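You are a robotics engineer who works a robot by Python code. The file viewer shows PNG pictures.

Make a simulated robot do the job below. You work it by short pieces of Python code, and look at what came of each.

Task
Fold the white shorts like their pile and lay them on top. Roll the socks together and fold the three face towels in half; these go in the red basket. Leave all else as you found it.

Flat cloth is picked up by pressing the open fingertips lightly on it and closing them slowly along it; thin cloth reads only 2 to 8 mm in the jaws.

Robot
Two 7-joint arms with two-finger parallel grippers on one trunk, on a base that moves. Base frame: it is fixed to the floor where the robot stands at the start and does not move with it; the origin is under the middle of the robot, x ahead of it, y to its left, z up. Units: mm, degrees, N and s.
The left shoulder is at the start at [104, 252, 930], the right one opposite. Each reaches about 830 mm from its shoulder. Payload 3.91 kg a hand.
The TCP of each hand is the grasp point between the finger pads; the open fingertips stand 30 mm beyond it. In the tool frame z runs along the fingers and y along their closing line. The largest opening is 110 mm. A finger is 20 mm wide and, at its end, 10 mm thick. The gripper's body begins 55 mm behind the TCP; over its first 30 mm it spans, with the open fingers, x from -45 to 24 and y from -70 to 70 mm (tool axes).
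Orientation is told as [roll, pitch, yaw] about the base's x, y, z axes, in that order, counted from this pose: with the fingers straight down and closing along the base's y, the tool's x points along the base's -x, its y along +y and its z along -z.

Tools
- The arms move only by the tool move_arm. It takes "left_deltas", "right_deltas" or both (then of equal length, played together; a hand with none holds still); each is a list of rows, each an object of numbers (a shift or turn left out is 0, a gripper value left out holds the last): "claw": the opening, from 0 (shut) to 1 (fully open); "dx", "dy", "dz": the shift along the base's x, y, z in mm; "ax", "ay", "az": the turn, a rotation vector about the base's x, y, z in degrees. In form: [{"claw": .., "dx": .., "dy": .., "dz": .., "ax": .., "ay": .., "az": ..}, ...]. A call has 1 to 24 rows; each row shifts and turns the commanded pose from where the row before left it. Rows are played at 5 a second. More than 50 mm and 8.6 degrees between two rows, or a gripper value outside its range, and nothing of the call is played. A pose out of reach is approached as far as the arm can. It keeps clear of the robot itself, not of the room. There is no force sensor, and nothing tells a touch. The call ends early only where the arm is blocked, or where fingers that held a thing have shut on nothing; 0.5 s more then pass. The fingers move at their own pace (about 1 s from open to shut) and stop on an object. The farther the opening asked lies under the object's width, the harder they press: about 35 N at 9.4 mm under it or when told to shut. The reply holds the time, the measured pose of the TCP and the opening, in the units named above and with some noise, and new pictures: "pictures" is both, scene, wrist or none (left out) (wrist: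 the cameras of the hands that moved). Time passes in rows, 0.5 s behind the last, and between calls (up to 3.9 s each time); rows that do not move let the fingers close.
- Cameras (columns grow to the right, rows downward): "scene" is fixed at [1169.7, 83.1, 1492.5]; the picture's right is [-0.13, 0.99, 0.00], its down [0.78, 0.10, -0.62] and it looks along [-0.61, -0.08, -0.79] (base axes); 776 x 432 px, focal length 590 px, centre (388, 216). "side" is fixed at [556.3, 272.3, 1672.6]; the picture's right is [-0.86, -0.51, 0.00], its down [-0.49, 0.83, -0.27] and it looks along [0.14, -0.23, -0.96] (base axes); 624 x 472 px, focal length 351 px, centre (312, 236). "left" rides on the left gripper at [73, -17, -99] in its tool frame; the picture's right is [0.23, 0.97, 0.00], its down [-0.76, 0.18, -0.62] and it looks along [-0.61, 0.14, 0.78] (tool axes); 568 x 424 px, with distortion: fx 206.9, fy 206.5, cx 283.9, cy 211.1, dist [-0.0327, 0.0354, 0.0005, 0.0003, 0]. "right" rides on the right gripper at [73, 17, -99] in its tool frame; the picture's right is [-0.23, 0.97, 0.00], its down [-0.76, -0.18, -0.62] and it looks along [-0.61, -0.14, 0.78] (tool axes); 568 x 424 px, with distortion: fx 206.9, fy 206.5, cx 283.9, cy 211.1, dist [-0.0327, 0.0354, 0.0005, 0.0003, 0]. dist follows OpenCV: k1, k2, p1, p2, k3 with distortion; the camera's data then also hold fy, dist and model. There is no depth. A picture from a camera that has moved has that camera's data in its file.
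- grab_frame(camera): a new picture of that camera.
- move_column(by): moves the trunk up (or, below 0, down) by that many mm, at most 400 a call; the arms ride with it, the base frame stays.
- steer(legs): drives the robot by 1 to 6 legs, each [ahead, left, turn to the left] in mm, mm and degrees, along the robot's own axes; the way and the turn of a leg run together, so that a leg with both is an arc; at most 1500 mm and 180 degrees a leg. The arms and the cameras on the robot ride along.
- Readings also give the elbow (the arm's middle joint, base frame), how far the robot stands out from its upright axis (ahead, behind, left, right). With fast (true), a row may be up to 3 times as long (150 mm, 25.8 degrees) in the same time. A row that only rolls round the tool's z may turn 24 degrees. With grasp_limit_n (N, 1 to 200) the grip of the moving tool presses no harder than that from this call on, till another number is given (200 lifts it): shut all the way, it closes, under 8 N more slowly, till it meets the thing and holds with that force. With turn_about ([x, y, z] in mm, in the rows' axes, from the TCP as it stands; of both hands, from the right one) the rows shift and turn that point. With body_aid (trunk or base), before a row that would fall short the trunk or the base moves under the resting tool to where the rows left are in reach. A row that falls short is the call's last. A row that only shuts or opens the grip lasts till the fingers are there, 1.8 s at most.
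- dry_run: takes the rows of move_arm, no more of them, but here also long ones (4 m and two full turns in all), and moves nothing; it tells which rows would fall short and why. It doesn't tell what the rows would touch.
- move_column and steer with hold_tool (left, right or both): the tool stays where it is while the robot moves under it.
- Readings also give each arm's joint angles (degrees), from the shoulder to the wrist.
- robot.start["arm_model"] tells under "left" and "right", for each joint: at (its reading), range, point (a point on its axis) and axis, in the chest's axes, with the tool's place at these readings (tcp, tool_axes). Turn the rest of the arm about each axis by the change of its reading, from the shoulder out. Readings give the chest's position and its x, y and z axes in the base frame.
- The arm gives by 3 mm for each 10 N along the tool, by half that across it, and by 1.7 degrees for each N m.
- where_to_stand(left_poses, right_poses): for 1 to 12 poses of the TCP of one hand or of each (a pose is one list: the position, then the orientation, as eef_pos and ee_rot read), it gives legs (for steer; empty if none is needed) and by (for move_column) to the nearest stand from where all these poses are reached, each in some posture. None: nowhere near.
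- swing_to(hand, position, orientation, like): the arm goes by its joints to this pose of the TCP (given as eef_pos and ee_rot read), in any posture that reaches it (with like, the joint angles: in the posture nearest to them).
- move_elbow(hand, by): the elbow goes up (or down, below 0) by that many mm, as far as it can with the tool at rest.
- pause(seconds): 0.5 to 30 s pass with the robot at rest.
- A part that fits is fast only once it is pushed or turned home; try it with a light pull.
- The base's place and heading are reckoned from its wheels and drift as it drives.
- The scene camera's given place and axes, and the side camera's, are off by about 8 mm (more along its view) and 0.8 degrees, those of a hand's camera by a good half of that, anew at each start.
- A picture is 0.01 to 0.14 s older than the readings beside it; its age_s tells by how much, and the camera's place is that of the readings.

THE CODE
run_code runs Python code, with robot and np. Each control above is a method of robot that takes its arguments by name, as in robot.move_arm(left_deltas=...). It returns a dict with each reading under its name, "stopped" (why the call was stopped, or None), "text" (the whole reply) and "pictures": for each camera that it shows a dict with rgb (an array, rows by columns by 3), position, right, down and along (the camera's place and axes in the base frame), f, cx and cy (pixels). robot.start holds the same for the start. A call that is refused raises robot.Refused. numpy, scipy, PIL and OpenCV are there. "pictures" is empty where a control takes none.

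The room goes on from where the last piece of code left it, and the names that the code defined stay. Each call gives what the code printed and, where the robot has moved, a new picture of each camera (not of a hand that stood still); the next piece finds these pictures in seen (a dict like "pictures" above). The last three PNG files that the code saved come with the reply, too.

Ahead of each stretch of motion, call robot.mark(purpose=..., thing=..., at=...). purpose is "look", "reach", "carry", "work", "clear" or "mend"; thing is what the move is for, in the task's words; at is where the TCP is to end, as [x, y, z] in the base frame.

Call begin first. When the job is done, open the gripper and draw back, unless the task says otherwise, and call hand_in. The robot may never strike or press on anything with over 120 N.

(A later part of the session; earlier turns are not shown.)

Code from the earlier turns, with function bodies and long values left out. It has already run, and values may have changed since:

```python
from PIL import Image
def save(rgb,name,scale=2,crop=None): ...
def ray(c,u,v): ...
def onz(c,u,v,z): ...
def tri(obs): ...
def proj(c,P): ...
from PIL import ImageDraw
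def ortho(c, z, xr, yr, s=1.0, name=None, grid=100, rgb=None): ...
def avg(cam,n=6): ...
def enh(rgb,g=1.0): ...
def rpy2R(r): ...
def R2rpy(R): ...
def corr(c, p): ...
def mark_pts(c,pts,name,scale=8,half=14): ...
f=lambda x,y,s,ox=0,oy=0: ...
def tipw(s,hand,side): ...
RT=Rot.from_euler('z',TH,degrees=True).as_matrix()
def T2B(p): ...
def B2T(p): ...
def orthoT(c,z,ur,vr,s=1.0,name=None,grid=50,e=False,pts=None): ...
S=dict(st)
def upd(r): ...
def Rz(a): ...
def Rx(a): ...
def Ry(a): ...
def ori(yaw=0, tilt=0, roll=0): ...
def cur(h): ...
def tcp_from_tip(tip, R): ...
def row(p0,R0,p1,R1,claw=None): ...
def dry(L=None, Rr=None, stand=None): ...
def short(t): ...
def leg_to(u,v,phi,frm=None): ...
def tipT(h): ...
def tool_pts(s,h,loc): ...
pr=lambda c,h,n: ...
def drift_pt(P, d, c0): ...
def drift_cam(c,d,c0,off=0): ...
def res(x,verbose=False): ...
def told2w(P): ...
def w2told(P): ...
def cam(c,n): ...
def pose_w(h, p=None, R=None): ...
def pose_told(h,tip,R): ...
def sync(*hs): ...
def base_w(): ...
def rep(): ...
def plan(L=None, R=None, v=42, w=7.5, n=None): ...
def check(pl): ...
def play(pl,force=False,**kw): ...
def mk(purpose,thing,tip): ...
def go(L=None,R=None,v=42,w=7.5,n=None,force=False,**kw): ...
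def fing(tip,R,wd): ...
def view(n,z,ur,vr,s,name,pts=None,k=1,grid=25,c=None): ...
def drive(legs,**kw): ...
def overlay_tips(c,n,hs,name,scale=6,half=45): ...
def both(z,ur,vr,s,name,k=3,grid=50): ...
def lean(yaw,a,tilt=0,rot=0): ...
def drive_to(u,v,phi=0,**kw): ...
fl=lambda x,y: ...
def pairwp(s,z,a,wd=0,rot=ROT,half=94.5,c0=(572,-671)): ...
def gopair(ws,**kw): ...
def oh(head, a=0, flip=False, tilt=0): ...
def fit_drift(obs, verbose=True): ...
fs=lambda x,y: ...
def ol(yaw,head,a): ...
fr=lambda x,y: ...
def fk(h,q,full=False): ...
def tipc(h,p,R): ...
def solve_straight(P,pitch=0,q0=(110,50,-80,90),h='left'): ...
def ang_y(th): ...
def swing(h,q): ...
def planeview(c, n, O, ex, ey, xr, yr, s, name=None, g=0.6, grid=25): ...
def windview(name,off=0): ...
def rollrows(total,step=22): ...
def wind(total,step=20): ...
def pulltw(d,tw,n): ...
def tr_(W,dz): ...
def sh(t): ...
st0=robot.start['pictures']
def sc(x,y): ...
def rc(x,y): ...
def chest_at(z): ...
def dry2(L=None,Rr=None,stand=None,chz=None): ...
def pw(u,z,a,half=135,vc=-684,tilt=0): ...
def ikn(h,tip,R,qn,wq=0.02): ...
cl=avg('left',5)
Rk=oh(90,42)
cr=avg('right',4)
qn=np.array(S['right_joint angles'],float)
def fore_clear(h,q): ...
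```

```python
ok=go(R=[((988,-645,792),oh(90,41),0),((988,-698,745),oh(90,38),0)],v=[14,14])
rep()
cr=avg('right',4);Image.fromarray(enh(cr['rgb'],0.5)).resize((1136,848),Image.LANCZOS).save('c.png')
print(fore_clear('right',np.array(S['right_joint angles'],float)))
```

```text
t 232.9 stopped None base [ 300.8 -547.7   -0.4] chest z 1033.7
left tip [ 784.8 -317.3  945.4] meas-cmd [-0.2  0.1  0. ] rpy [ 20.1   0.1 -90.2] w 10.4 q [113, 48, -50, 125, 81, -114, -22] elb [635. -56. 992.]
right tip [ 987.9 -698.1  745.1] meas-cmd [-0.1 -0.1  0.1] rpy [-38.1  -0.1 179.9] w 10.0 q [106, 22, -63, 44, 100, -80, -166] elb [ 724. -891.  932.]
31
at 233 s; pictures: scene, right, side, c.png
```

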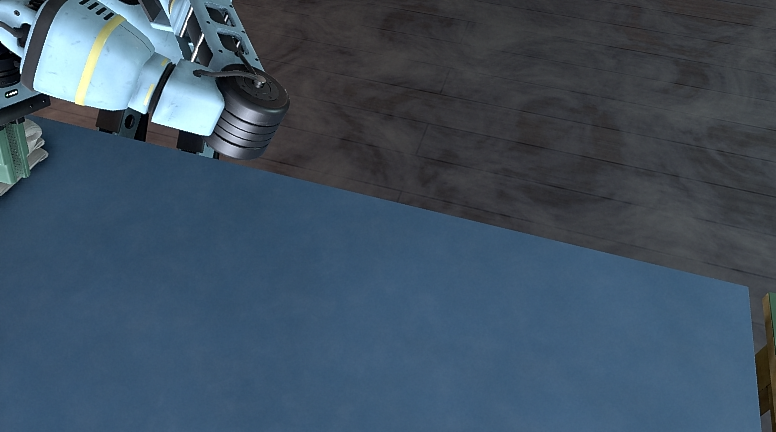

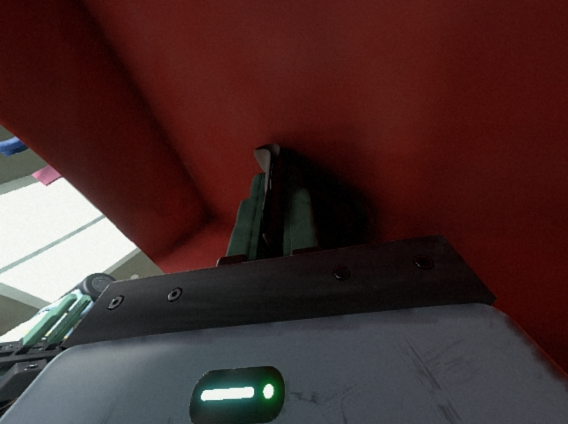

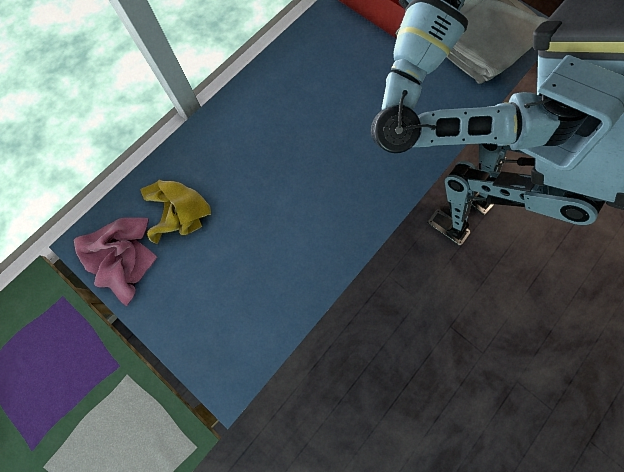

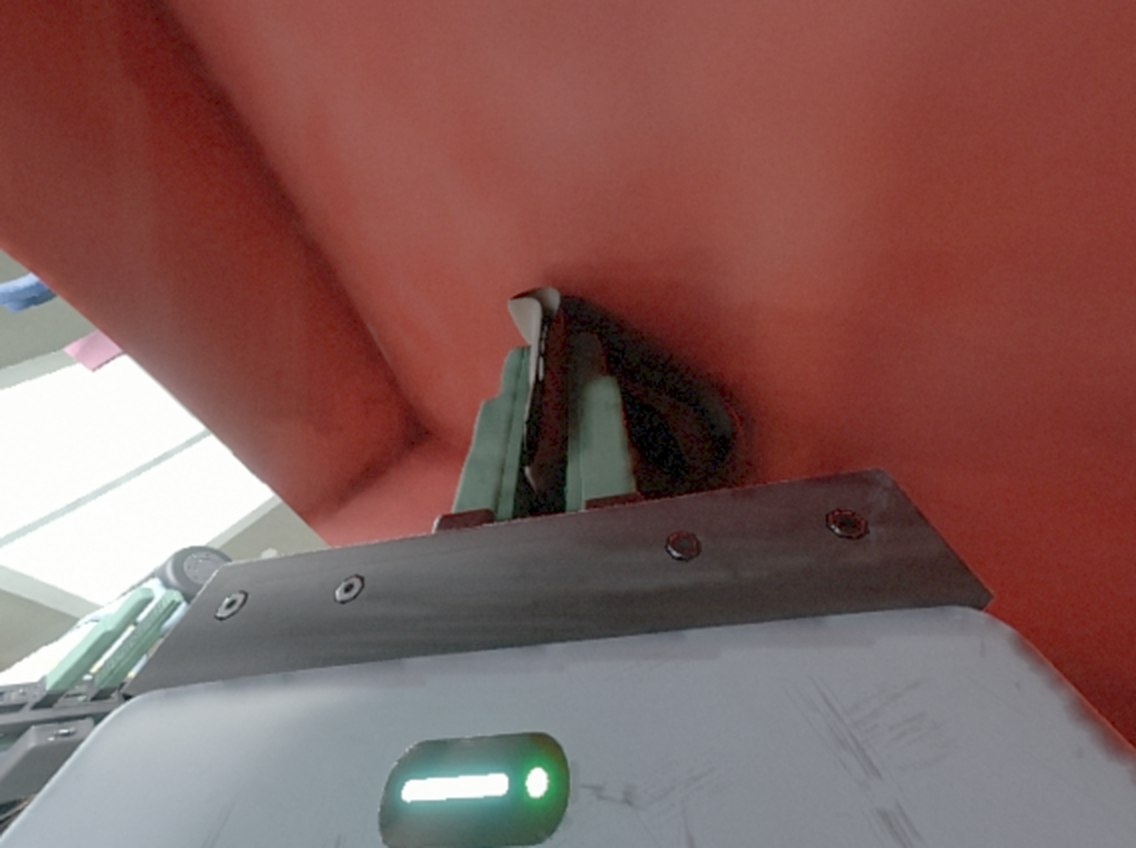

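```python
mk('clear','socks',(985,-720,900))
ok=go(R=[((988,-698,744),None,34),((1022,-708,757),oh(90,38),36),((1015,-730,815),oh(86,32),40),((985,-725,900),oh(75,15),45)],v=[10,12,25,36],n=[3,3,3,3])
rep()
cr=avg('right',5);Image.fromarray(enh(cr['rgb'],0.5)).resize((1136,848),Image.LANCZOS).save('c.png')
```

```text
NOT PLAYED 13 right hand would fall short: row 6, 7 (row 6: joint 7 at its end (1 is at the shoulder); short by 11.0 mm and 0.0 degrees; another posture of the arm reaches the last pose; with body_aid the robot looks for a place from which the rows are in reach)
t 232.9 stopped None base [ 300.8 -547.7   -0.4] chest z 1033.7
left tip [ 784.8 -317.3  945.4] meas-cmd [-0.2  0.1  0. ] rpy [ 20.1   0.1 -90.2] w 10.4 q [113, 48, -50, 125, 81, -114, -22] elb [635. -56. 992.]
right tip [ 987.9 -698.1  745.1] meas-cmd [-0.1 -0.1  0.1] rpy [-38.1  -0.1 179.9] w 10.0 q [106, 22, -63, 44, 100, -80, -166] elb [ 724. -891.  932.]
at 233 s; pictures: scene, side, c.png
```

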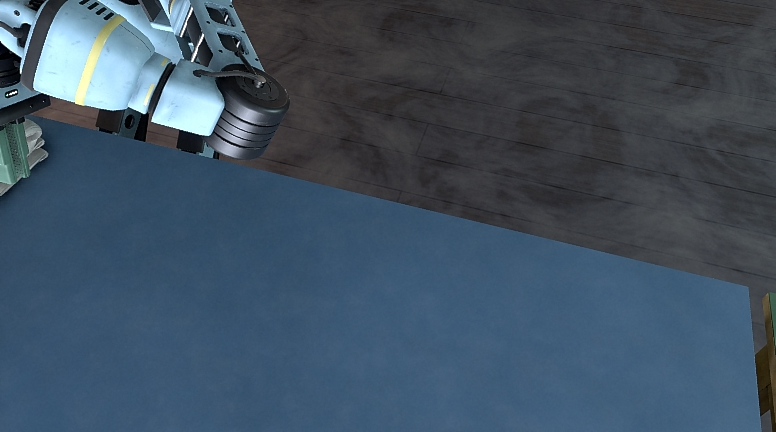

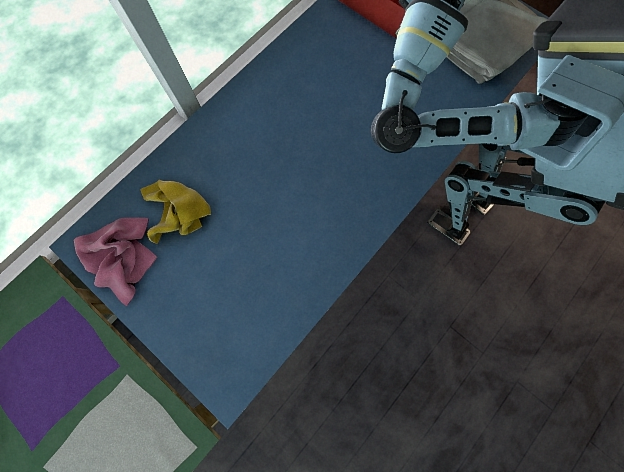

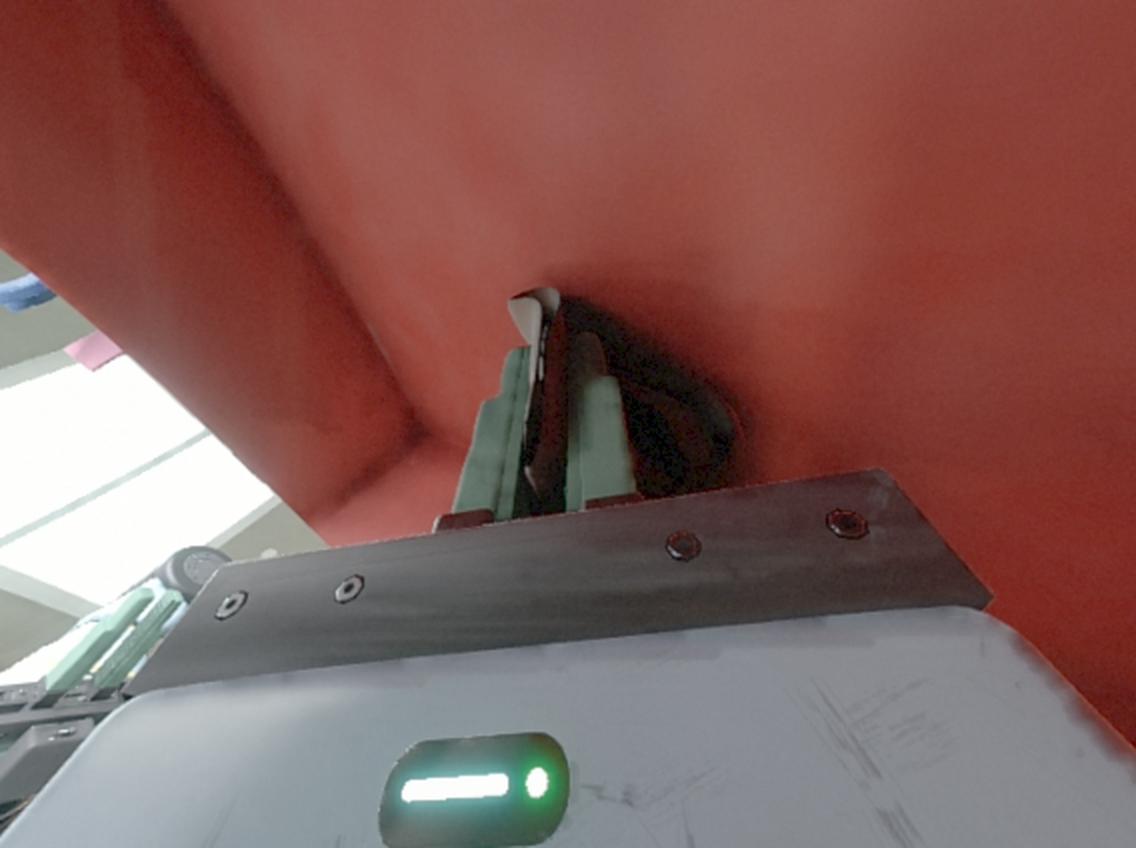

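```python
ok=go(R=[((988,-698,744),None,34),((1024,-708,756),oh(85,37,tilt=-9),36),((1022,-728,812),oh(80,31,tilt=-9),40),((985,-725,900),oh(70,15),45)],v=[10,12,25,36],n=[3,3,3,3])
rep()
cr=avg('right',5);Image.fromarray(enh(cr['rgb'],0.5)).resize((1136,848),Image.LANCZOS).save('c.png')
```

```text
t 235.8 stopped None base [ 300.8 -547.6   -0.4] chest z 1033.8
left tip [ 784.9 -317.2  945.3] meas-cmd [-0.1  0.2 -0.1] rpy [ 20.1   0.1 -90.2] w 10.4 q [113, 48, -50, 125, 81, -114, -22] elb [635. -56. 992.]
right tip [ 985.3 -725.3  900.6] meas-cmd [ 0.3 -0.3  0.6] rpy [-14.9   0.2 159.7] w 45.4 q [125, 24, -70, 57, 88, -95, -127] elb [ 734. -898. 1034.]
at 236 s; pictures: scene, right, side, c.png
```

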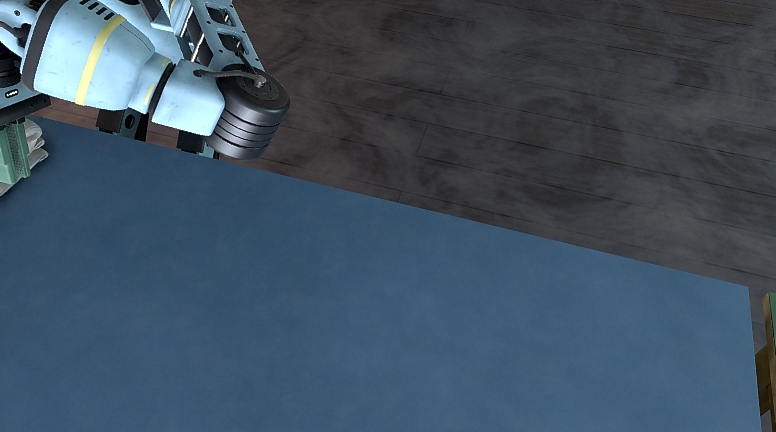

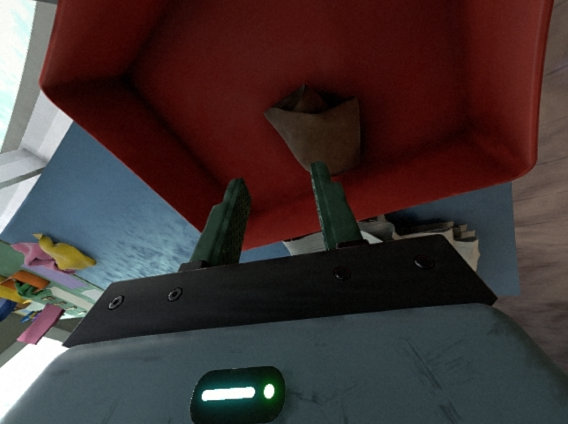

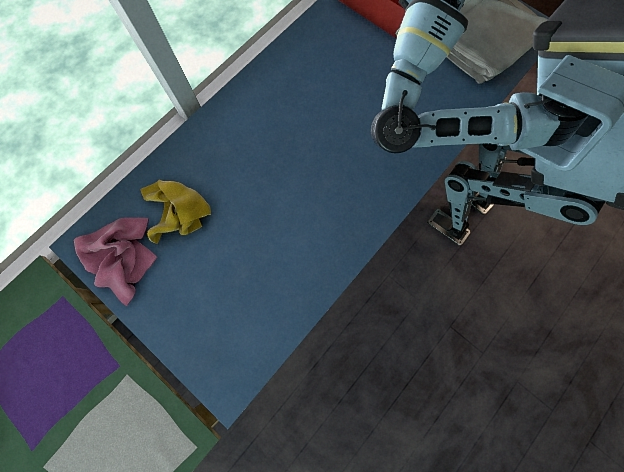

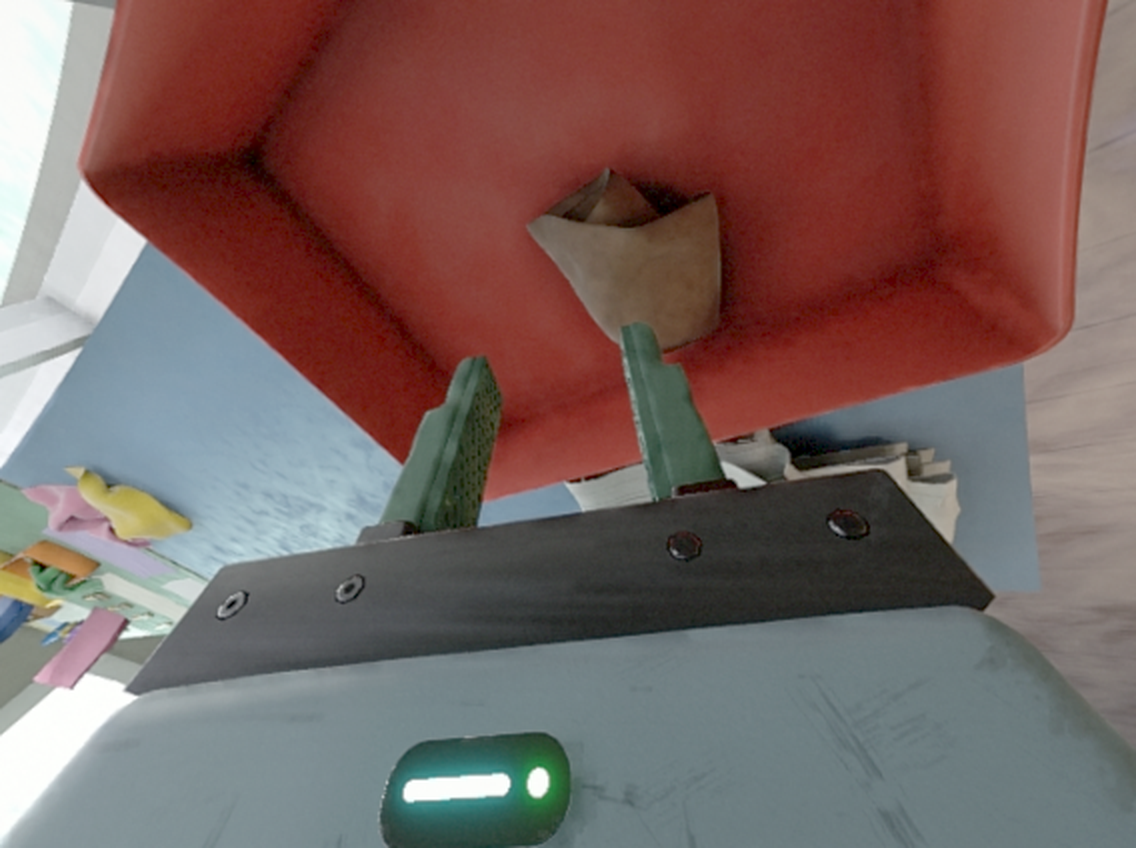

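```python
cr=avg('right',8);cr_roll=cr
view('right',750,(840,1200),(-900,-470),2.4,'a.png',c=cr,grid=25)
Image.fromarray(enh(cr['rgb'],0.5)).crop((240,60,390,190)).resize((1050,910),Image.LANCZOS).save('c.png')
Cr=cam(cr,'right')
for nm,px,z in (('far-left rim',(82/2,175/2),823),('far-left floor',(255/2,158/2),724),('near-right rim',(1068/2,340/2),823),('near-right floor',(935/2,258/2),724),('near-left floor',(500/2,425/2),724),('table corner',(1041/2,590/2),720.5)):
    print(nm,B2T(onz(Cr,*px,z)).round())
```

```text
far-left rim [1170. -490.  823.]
far-left floor [1161. -499.  724.]
near-right rim [ 873. -879.  823.]
near-right floor [ 876. -870.  724.]
near-left floor [ 873. -510.  724.]
table corner [ 504. -902.  720.]
at 236 s; pictures: a.png, c.png
```

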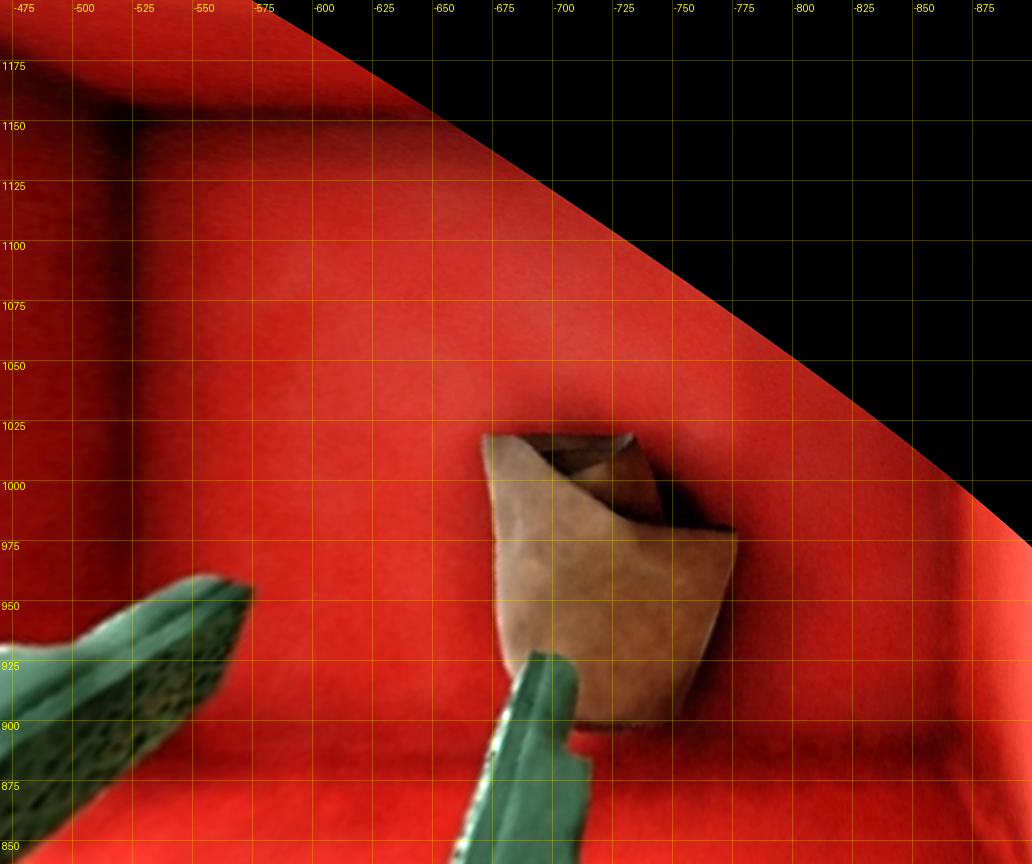

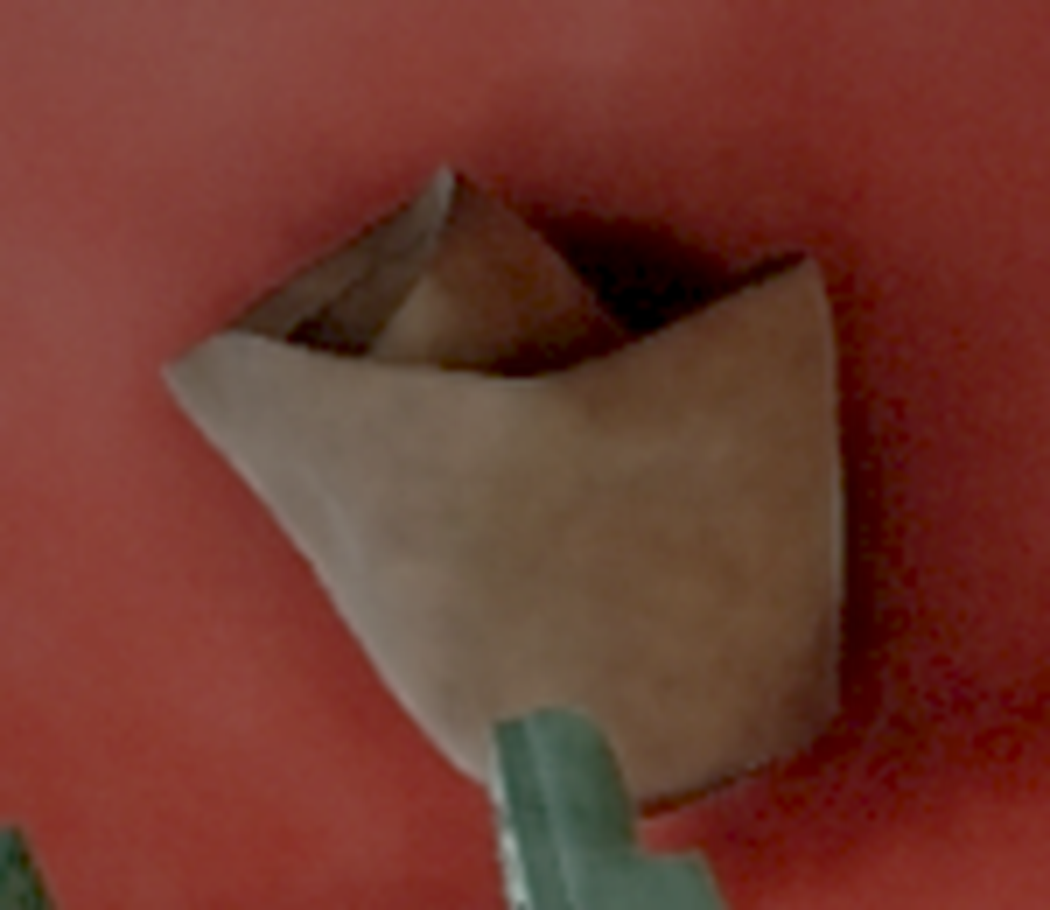

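```python
def simcam(h,tip,R):
    c=dict(cr if h=='right' else cl);p=tcp_from_tip(np.array(tip,float),R);s=1 if h=='right' else -1
    c['position']=T2B(p+R@np.array([73,17*s,-99.]));Q=RT@R
    c['right']=Q@np.array([-0.23*s,0.97,0]);c['down']=Q@np.array([-0.76,-0.18*s,-0.62]);c['along']=Q@np.array([-0.61,-0.14*s,0.78]);return c
def simshow(h,tip,R,polys):
    c=simcam(h,tip,R);I=Image.fromarray(enh((cr if h=='right' else cl)['rgb'])//2);d=ImageDraw.Draw(I)
    for (u0,u1,v0,v1,z),col in polys:
        P=np.array([[u0,v0,z],[u1,v0,z],[u1,v1,z],[u0,v1,z],[u0,v0,z]],float);Q=np.vstack([np.linspace(P[i],P[i+1],30) for i in range(4)])
        dd=T2B(Q)-c['position'];okk=(dd@c['along'])/np.linalg.norm(dd,axis=1)>0.4
        for (x_,y_),o in zip(proj(c,T2B(Q)),okk):
            if o:d.ellipse([x_-1,y_-1,x_+1,y_+1],fill=col)
    return np.array(I)
polys=[((525,775,758,1030,720),'white'),((805,1062,745,1025,720),'magenta'),((528,885,1160,1470,720),'yellow'),((496,1187,716,2000,720),'green')]
ims=[simshow('right',t_,R_,polys) for t_,R_ in (((740,770,960),oh(70,15)),((740,770,960),oh(70,30)),((740,770,980),oh(45,30)),((700,770,980),oh(20,10,tilt=25)))]
Image.fromarray(np.vstack([np.hstack(ims[:2]),np.hstack(ims[2:])])).save('a.png')
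```

```text
at 236 s; pictures: a.png
```

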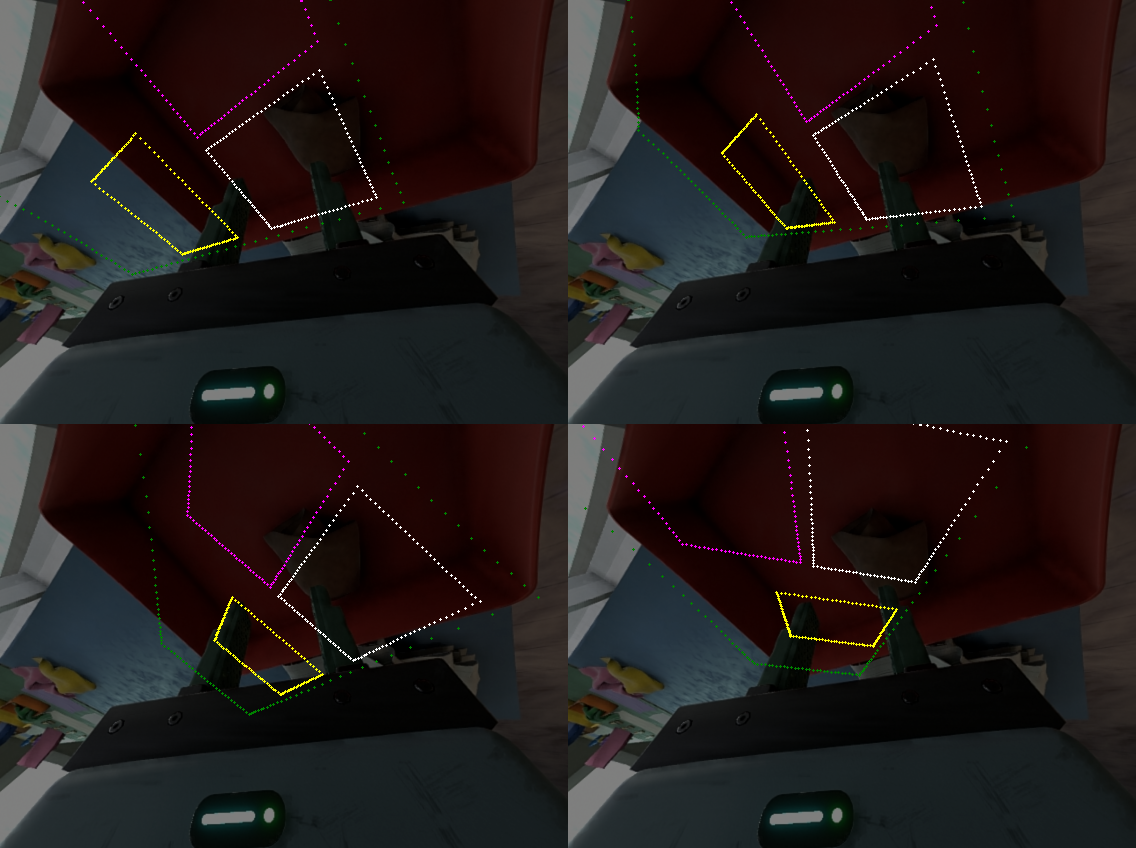

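```python
bw=base_w()
mk('clear','socks',(bw[0]+470,bw[1]-140,1010))
ok=go(R=[((bw[0]+470,bw[1]-140,1010),oh(66,20),55)])
cr2=avg('right',5);cr2c=cam(cr2,'right')
mk('reach','white face towel',(650,770,720))
if ok: drive_to(262,870,0)
rep()
```

```text
STOPPED stopped in leg 1: the robot was blocked (the scanner: something stands in the base's way); the commanded pose is now the measured one
t 250.2 stopped stopped in leg 1: the robot was blocked (the scanner: something stands in the base's way); the commanded pose is now the measured one base [292.6 437.3  -2. ] chest z 1034.9
left tip [786.  654.2 945.2] meas-cmd [0. 0. 0.] rpy [ 20.1   0.1 -91.9] w 10.4 q [112, 48, -50, 126, 80, -114, -22] elb [611. 920. 993.]
right tip [ 760.4  284.5 1010. ] meas-cmd [0. 0. 0.] rpy [-19.9   0.  154.1] w 55.4 q [130, 42, -61, 111, 105, -99, -83] elb [ 629.  -23. 1066.]
at 250 s; pictures: scene, right, left, side
```

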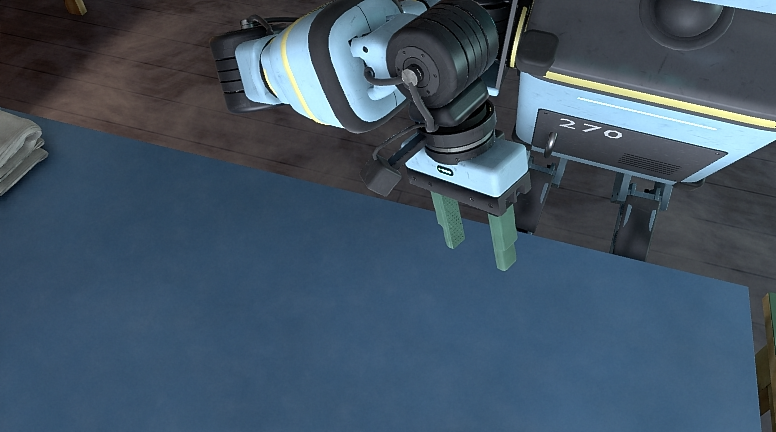

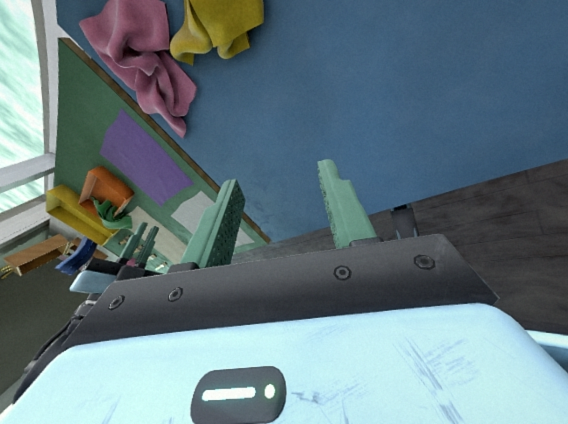

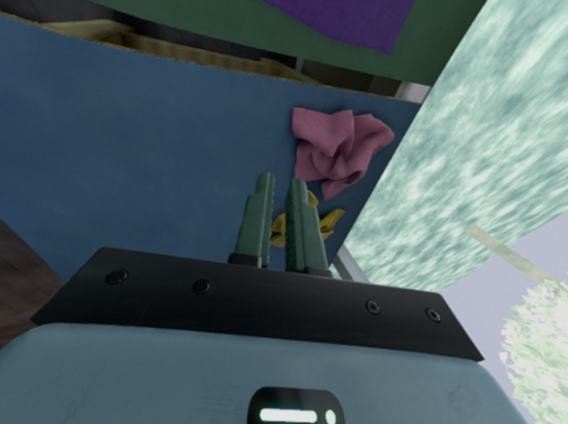

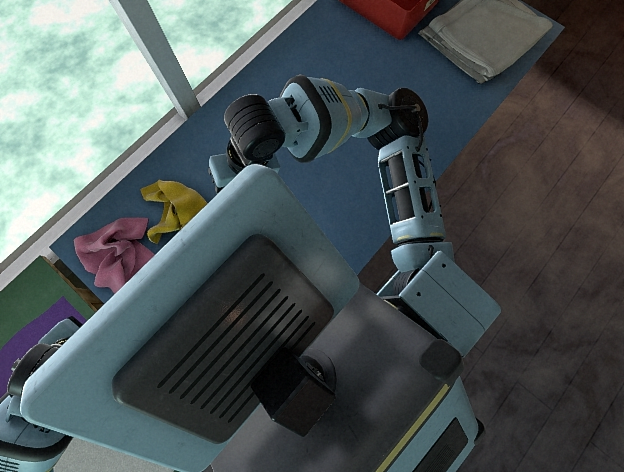

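```python
print(S['text'][:900] if 'text' in S else S.keys())
cr=avg('right',5);cl=avg('left',5)
I1=view('right',720.5,(400,1260),(150,1100),0.62,None,c=cr,grid=50);I2=view('left',720.5,(400,1260),(150,1100),0.62,None,c=cl,grid=50);I3=view('side',720.5,(400,1260),(150,1100),0.62,None,k=3,grid=50);I4=view('scene',720.5,(400,1260),(150,1100),0.62,None,k=3,grid=50)
Image.fromarray(np.vstack([np.hstack([I1,I2]),np.hstack([I3,I4])])).save('a.png')
Image.fromarray(enh(st0['side']['rgb'],0.5)).resize((1248,944),Image.LANCZOS).save('b.png')
Image.fromarray(enh(cl['rgb'],0.5)).resize((1136,848),Image.LANCZOS).save('c.png')
```

```text
time: 0.0
left_eef_pos: [410.4, 134.8, 852.6]
left_ee_rot: [0.2, 0.5, -0.1]
left_width: 110.0
left_joint angles: [142.6, 38.7, -82.2, 125.2, 108.1, -97.2, 88.2]
left_elbow: [374.1, 437.1, 996.0]
right_eef_pos: [413.3, -251.5, 935.8]
right_ee_rot: [0.1, -0.5, -0.2]
right_width: 110.0
right_joint angles: [158.0, 57.2, -85.1, 121.7, 118.6, -105.2, 69.3]
right_elbow: [282.9, -516.0, 1030.1]
trunk travel left (down, up): [-190.0, 324.0]
robot x, y, heading: [1.6, 3.8, -0.1]
stands out: [470.0, 320.0, 500.0, 580.0]
chest position: [88.7, 0.2, 942.5]
chest axes: [[0.771, 0.0, -0.6369], [0.0, 1.0, 0.0], [0.6369, 0.0, 0.771]]
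at 250 s; pictures: a.png, b.png, c.png
```

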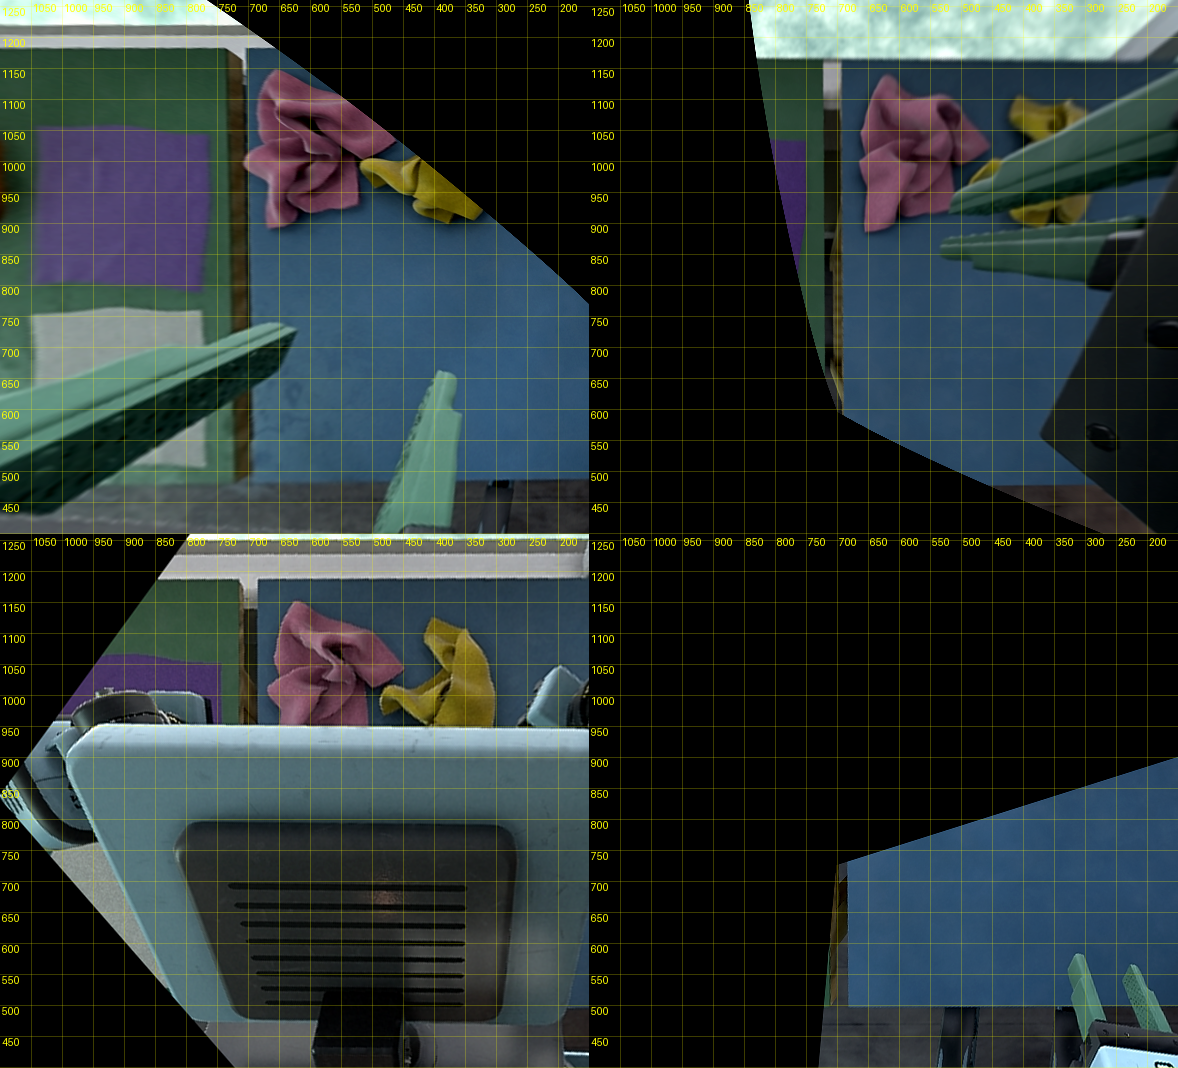

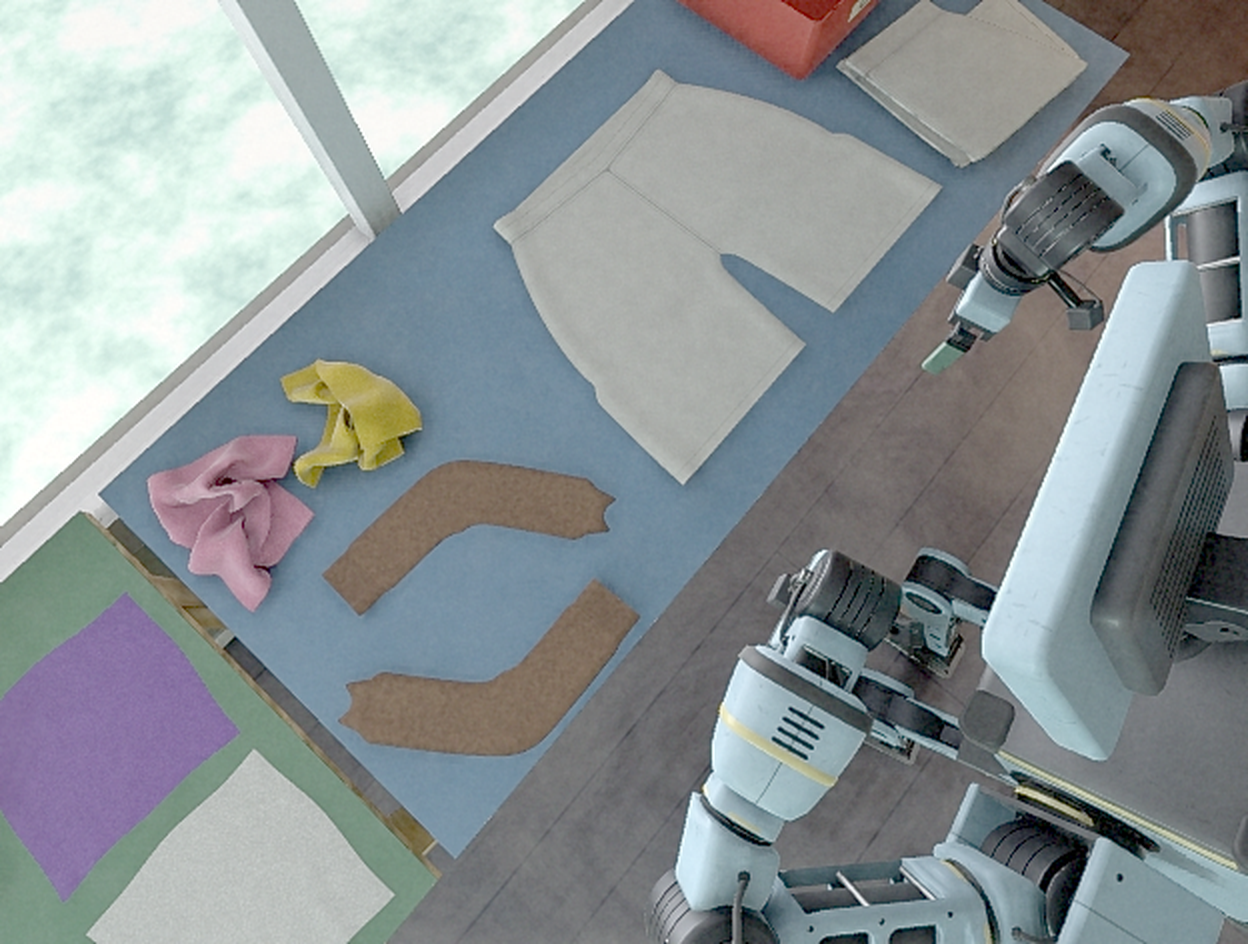

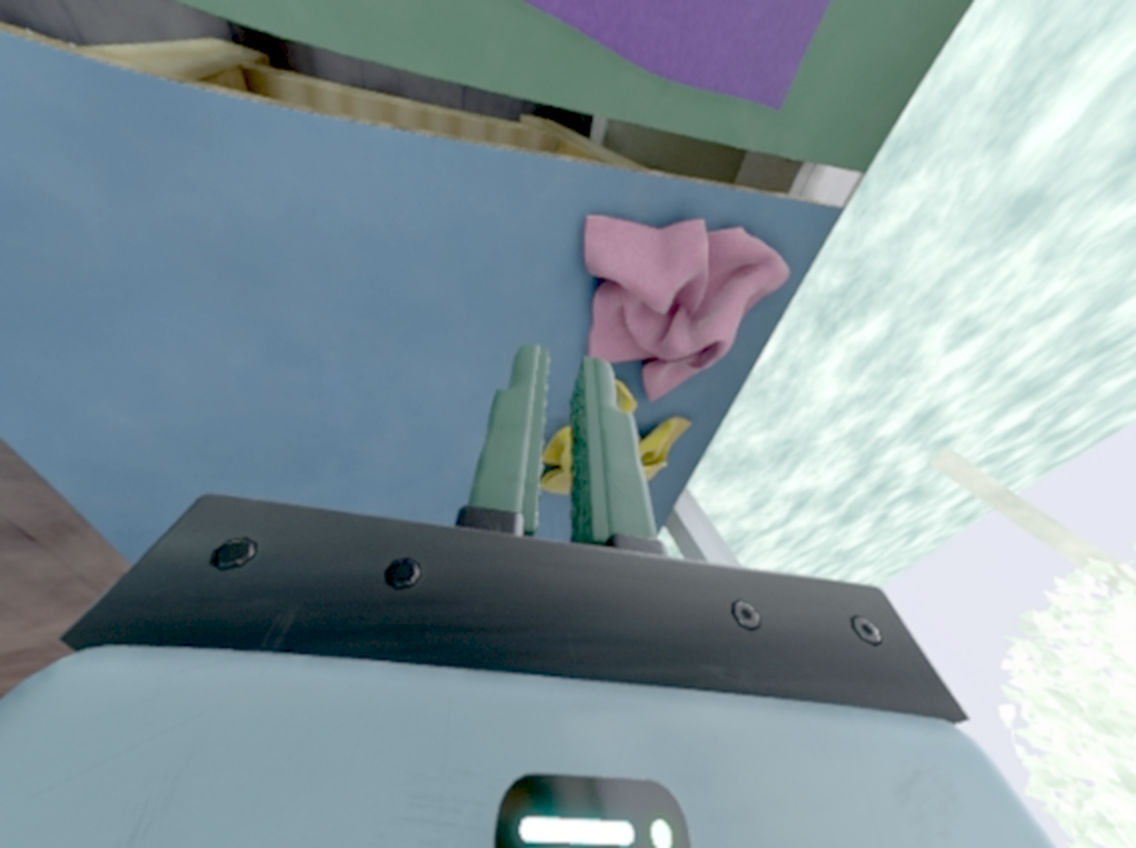

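```python
def fd(L):
    fit_drift([(c,n,tuple(proj(cam(c,n),T2B(np.array(s,float)))),np.array([t[0],t[1],s[2]],float)) for c,n,s,t in L])
z=720.5
fd([(cr,'right',(482,697,z),(496,684)),(cr,'right',(1183,703,z),(1187,684)),(cl,'left',(1165,691,z),(1187,684)),(cl,'left',(1035,748,z),(1052,745)),(cr,'right',(1043,763,z),(1052,745))])
rep()
bw=base_w()
d1=Rz(-bw[2])@np.array([215-bw[0],35,0]);d2=Rz(-bw[2]/2)@np.array([0,885-bw[1]-35,0])
print(d1,d2)
mk('reach','white face towel',(650,770,720))
drive([[float(d1[0]),float(d1[1]),0],[float(d2[0]),float(d2[1]),float(-bw[2])]]);rep()
```

```text
drift [ 18.58 -12.61  -1.79] was [7.2 3.  0. ] -1.86 res [-0.3  0.   9.6  7.  -8.3 -5.  -3.4 -9.2  4.6  5.8]
t 250.2 stopped stopped in leg 1: the robot was blocked (the scanner: something stands in the base's way); the commanded pose is now the measured one base [306.7 424.   -1.9] chest z 1034.9
left tip [799.7 641.7 945.2] meas-cmd [0. 0. 0.] rpy [ 20.1   0.1 -91.8] w 10.4 q [112, 48, -50, 126, 80, -114, -22] elb [611. 920. 993.]
right tip [ 774.6  271.9 1010. ] meas-cmd [0. 0. 0.] rpy [-19.9   0.  154.2] w 55.4 q [130, 42, -61, 111, 105, -99, -83] elb [ 629.  -23. 1066.]
[-92.78001349  31.88476627   0.        ] [ -7.19380268 425.89258864   0.        ]
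t 255.0 stopped None base [212.6 873.4   0.2] chest z 1034.9
left tip [ 696.8 1109.2  945.1] meas-cmd [0. 0. 0.] rpy [ 20.1   0.  -89.5] w 10.4 q [112, 48, -50, 126, 80, -114, -22] elb [ 483. 1376.  993.]
right tip [ 686.8  739.1 1010. ] meas-cmd [0. 0. 0.] rpy [-19.8   0.1 156.6] w 55.4 q [130, 42, -61, 111, 105, -99, -83] elb [ 540.  436. 1066.]
at 255 s; pictures: scene, right, left, side
```

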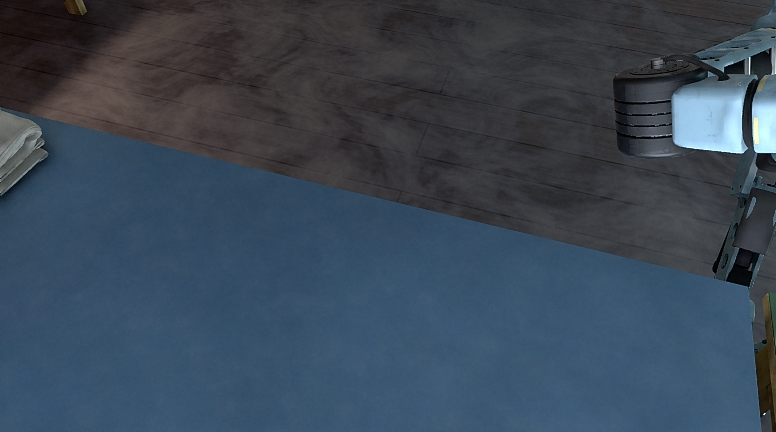

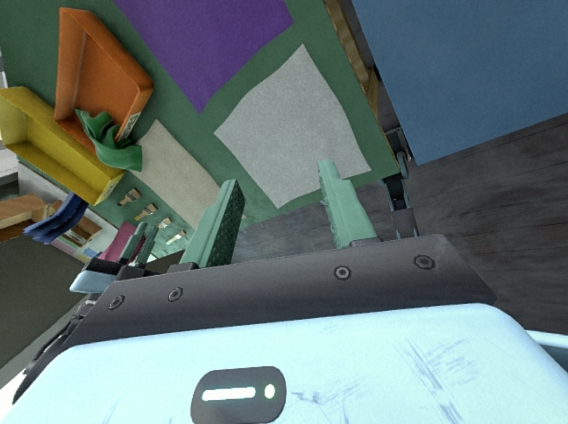

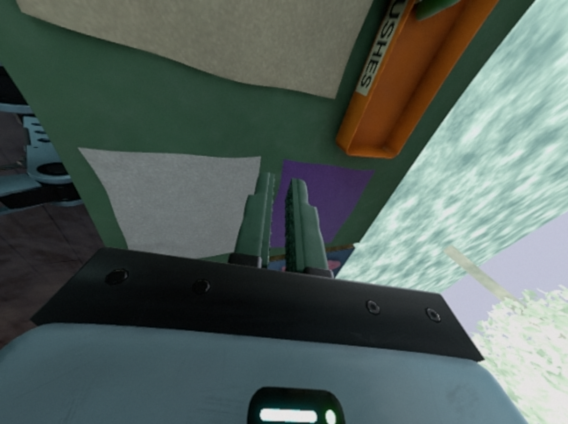

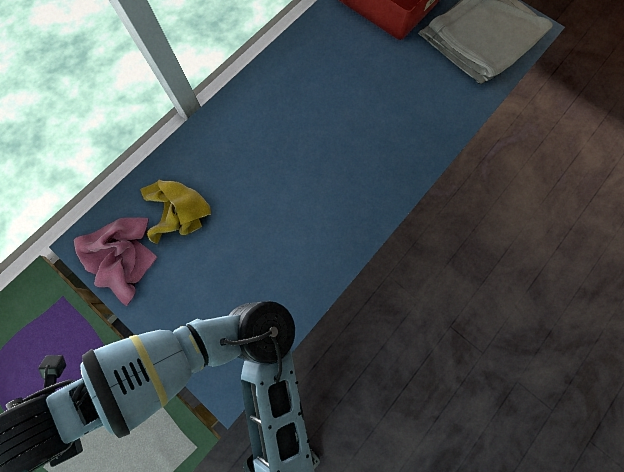

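```python
cr=avg('right',8);cl=avg('left',8)
I1=view('right',720.5,(440,1200),(640,1640),1.15,None,c=cr,grid=50);I2=view('left',720.5,(440,1200),(640,1640),1.15,None,c=cl,grid=50)
I1.save('a.png');I2.save('b.png')
Image.fromarray(enh(cr['rgb'],0.8)).crop((0,60,280,310)).resize((1120,1000),Image.LANCZOS).save('c.png')
```

```text
at 255 s; pictures: a.png, b.png, c.png
```

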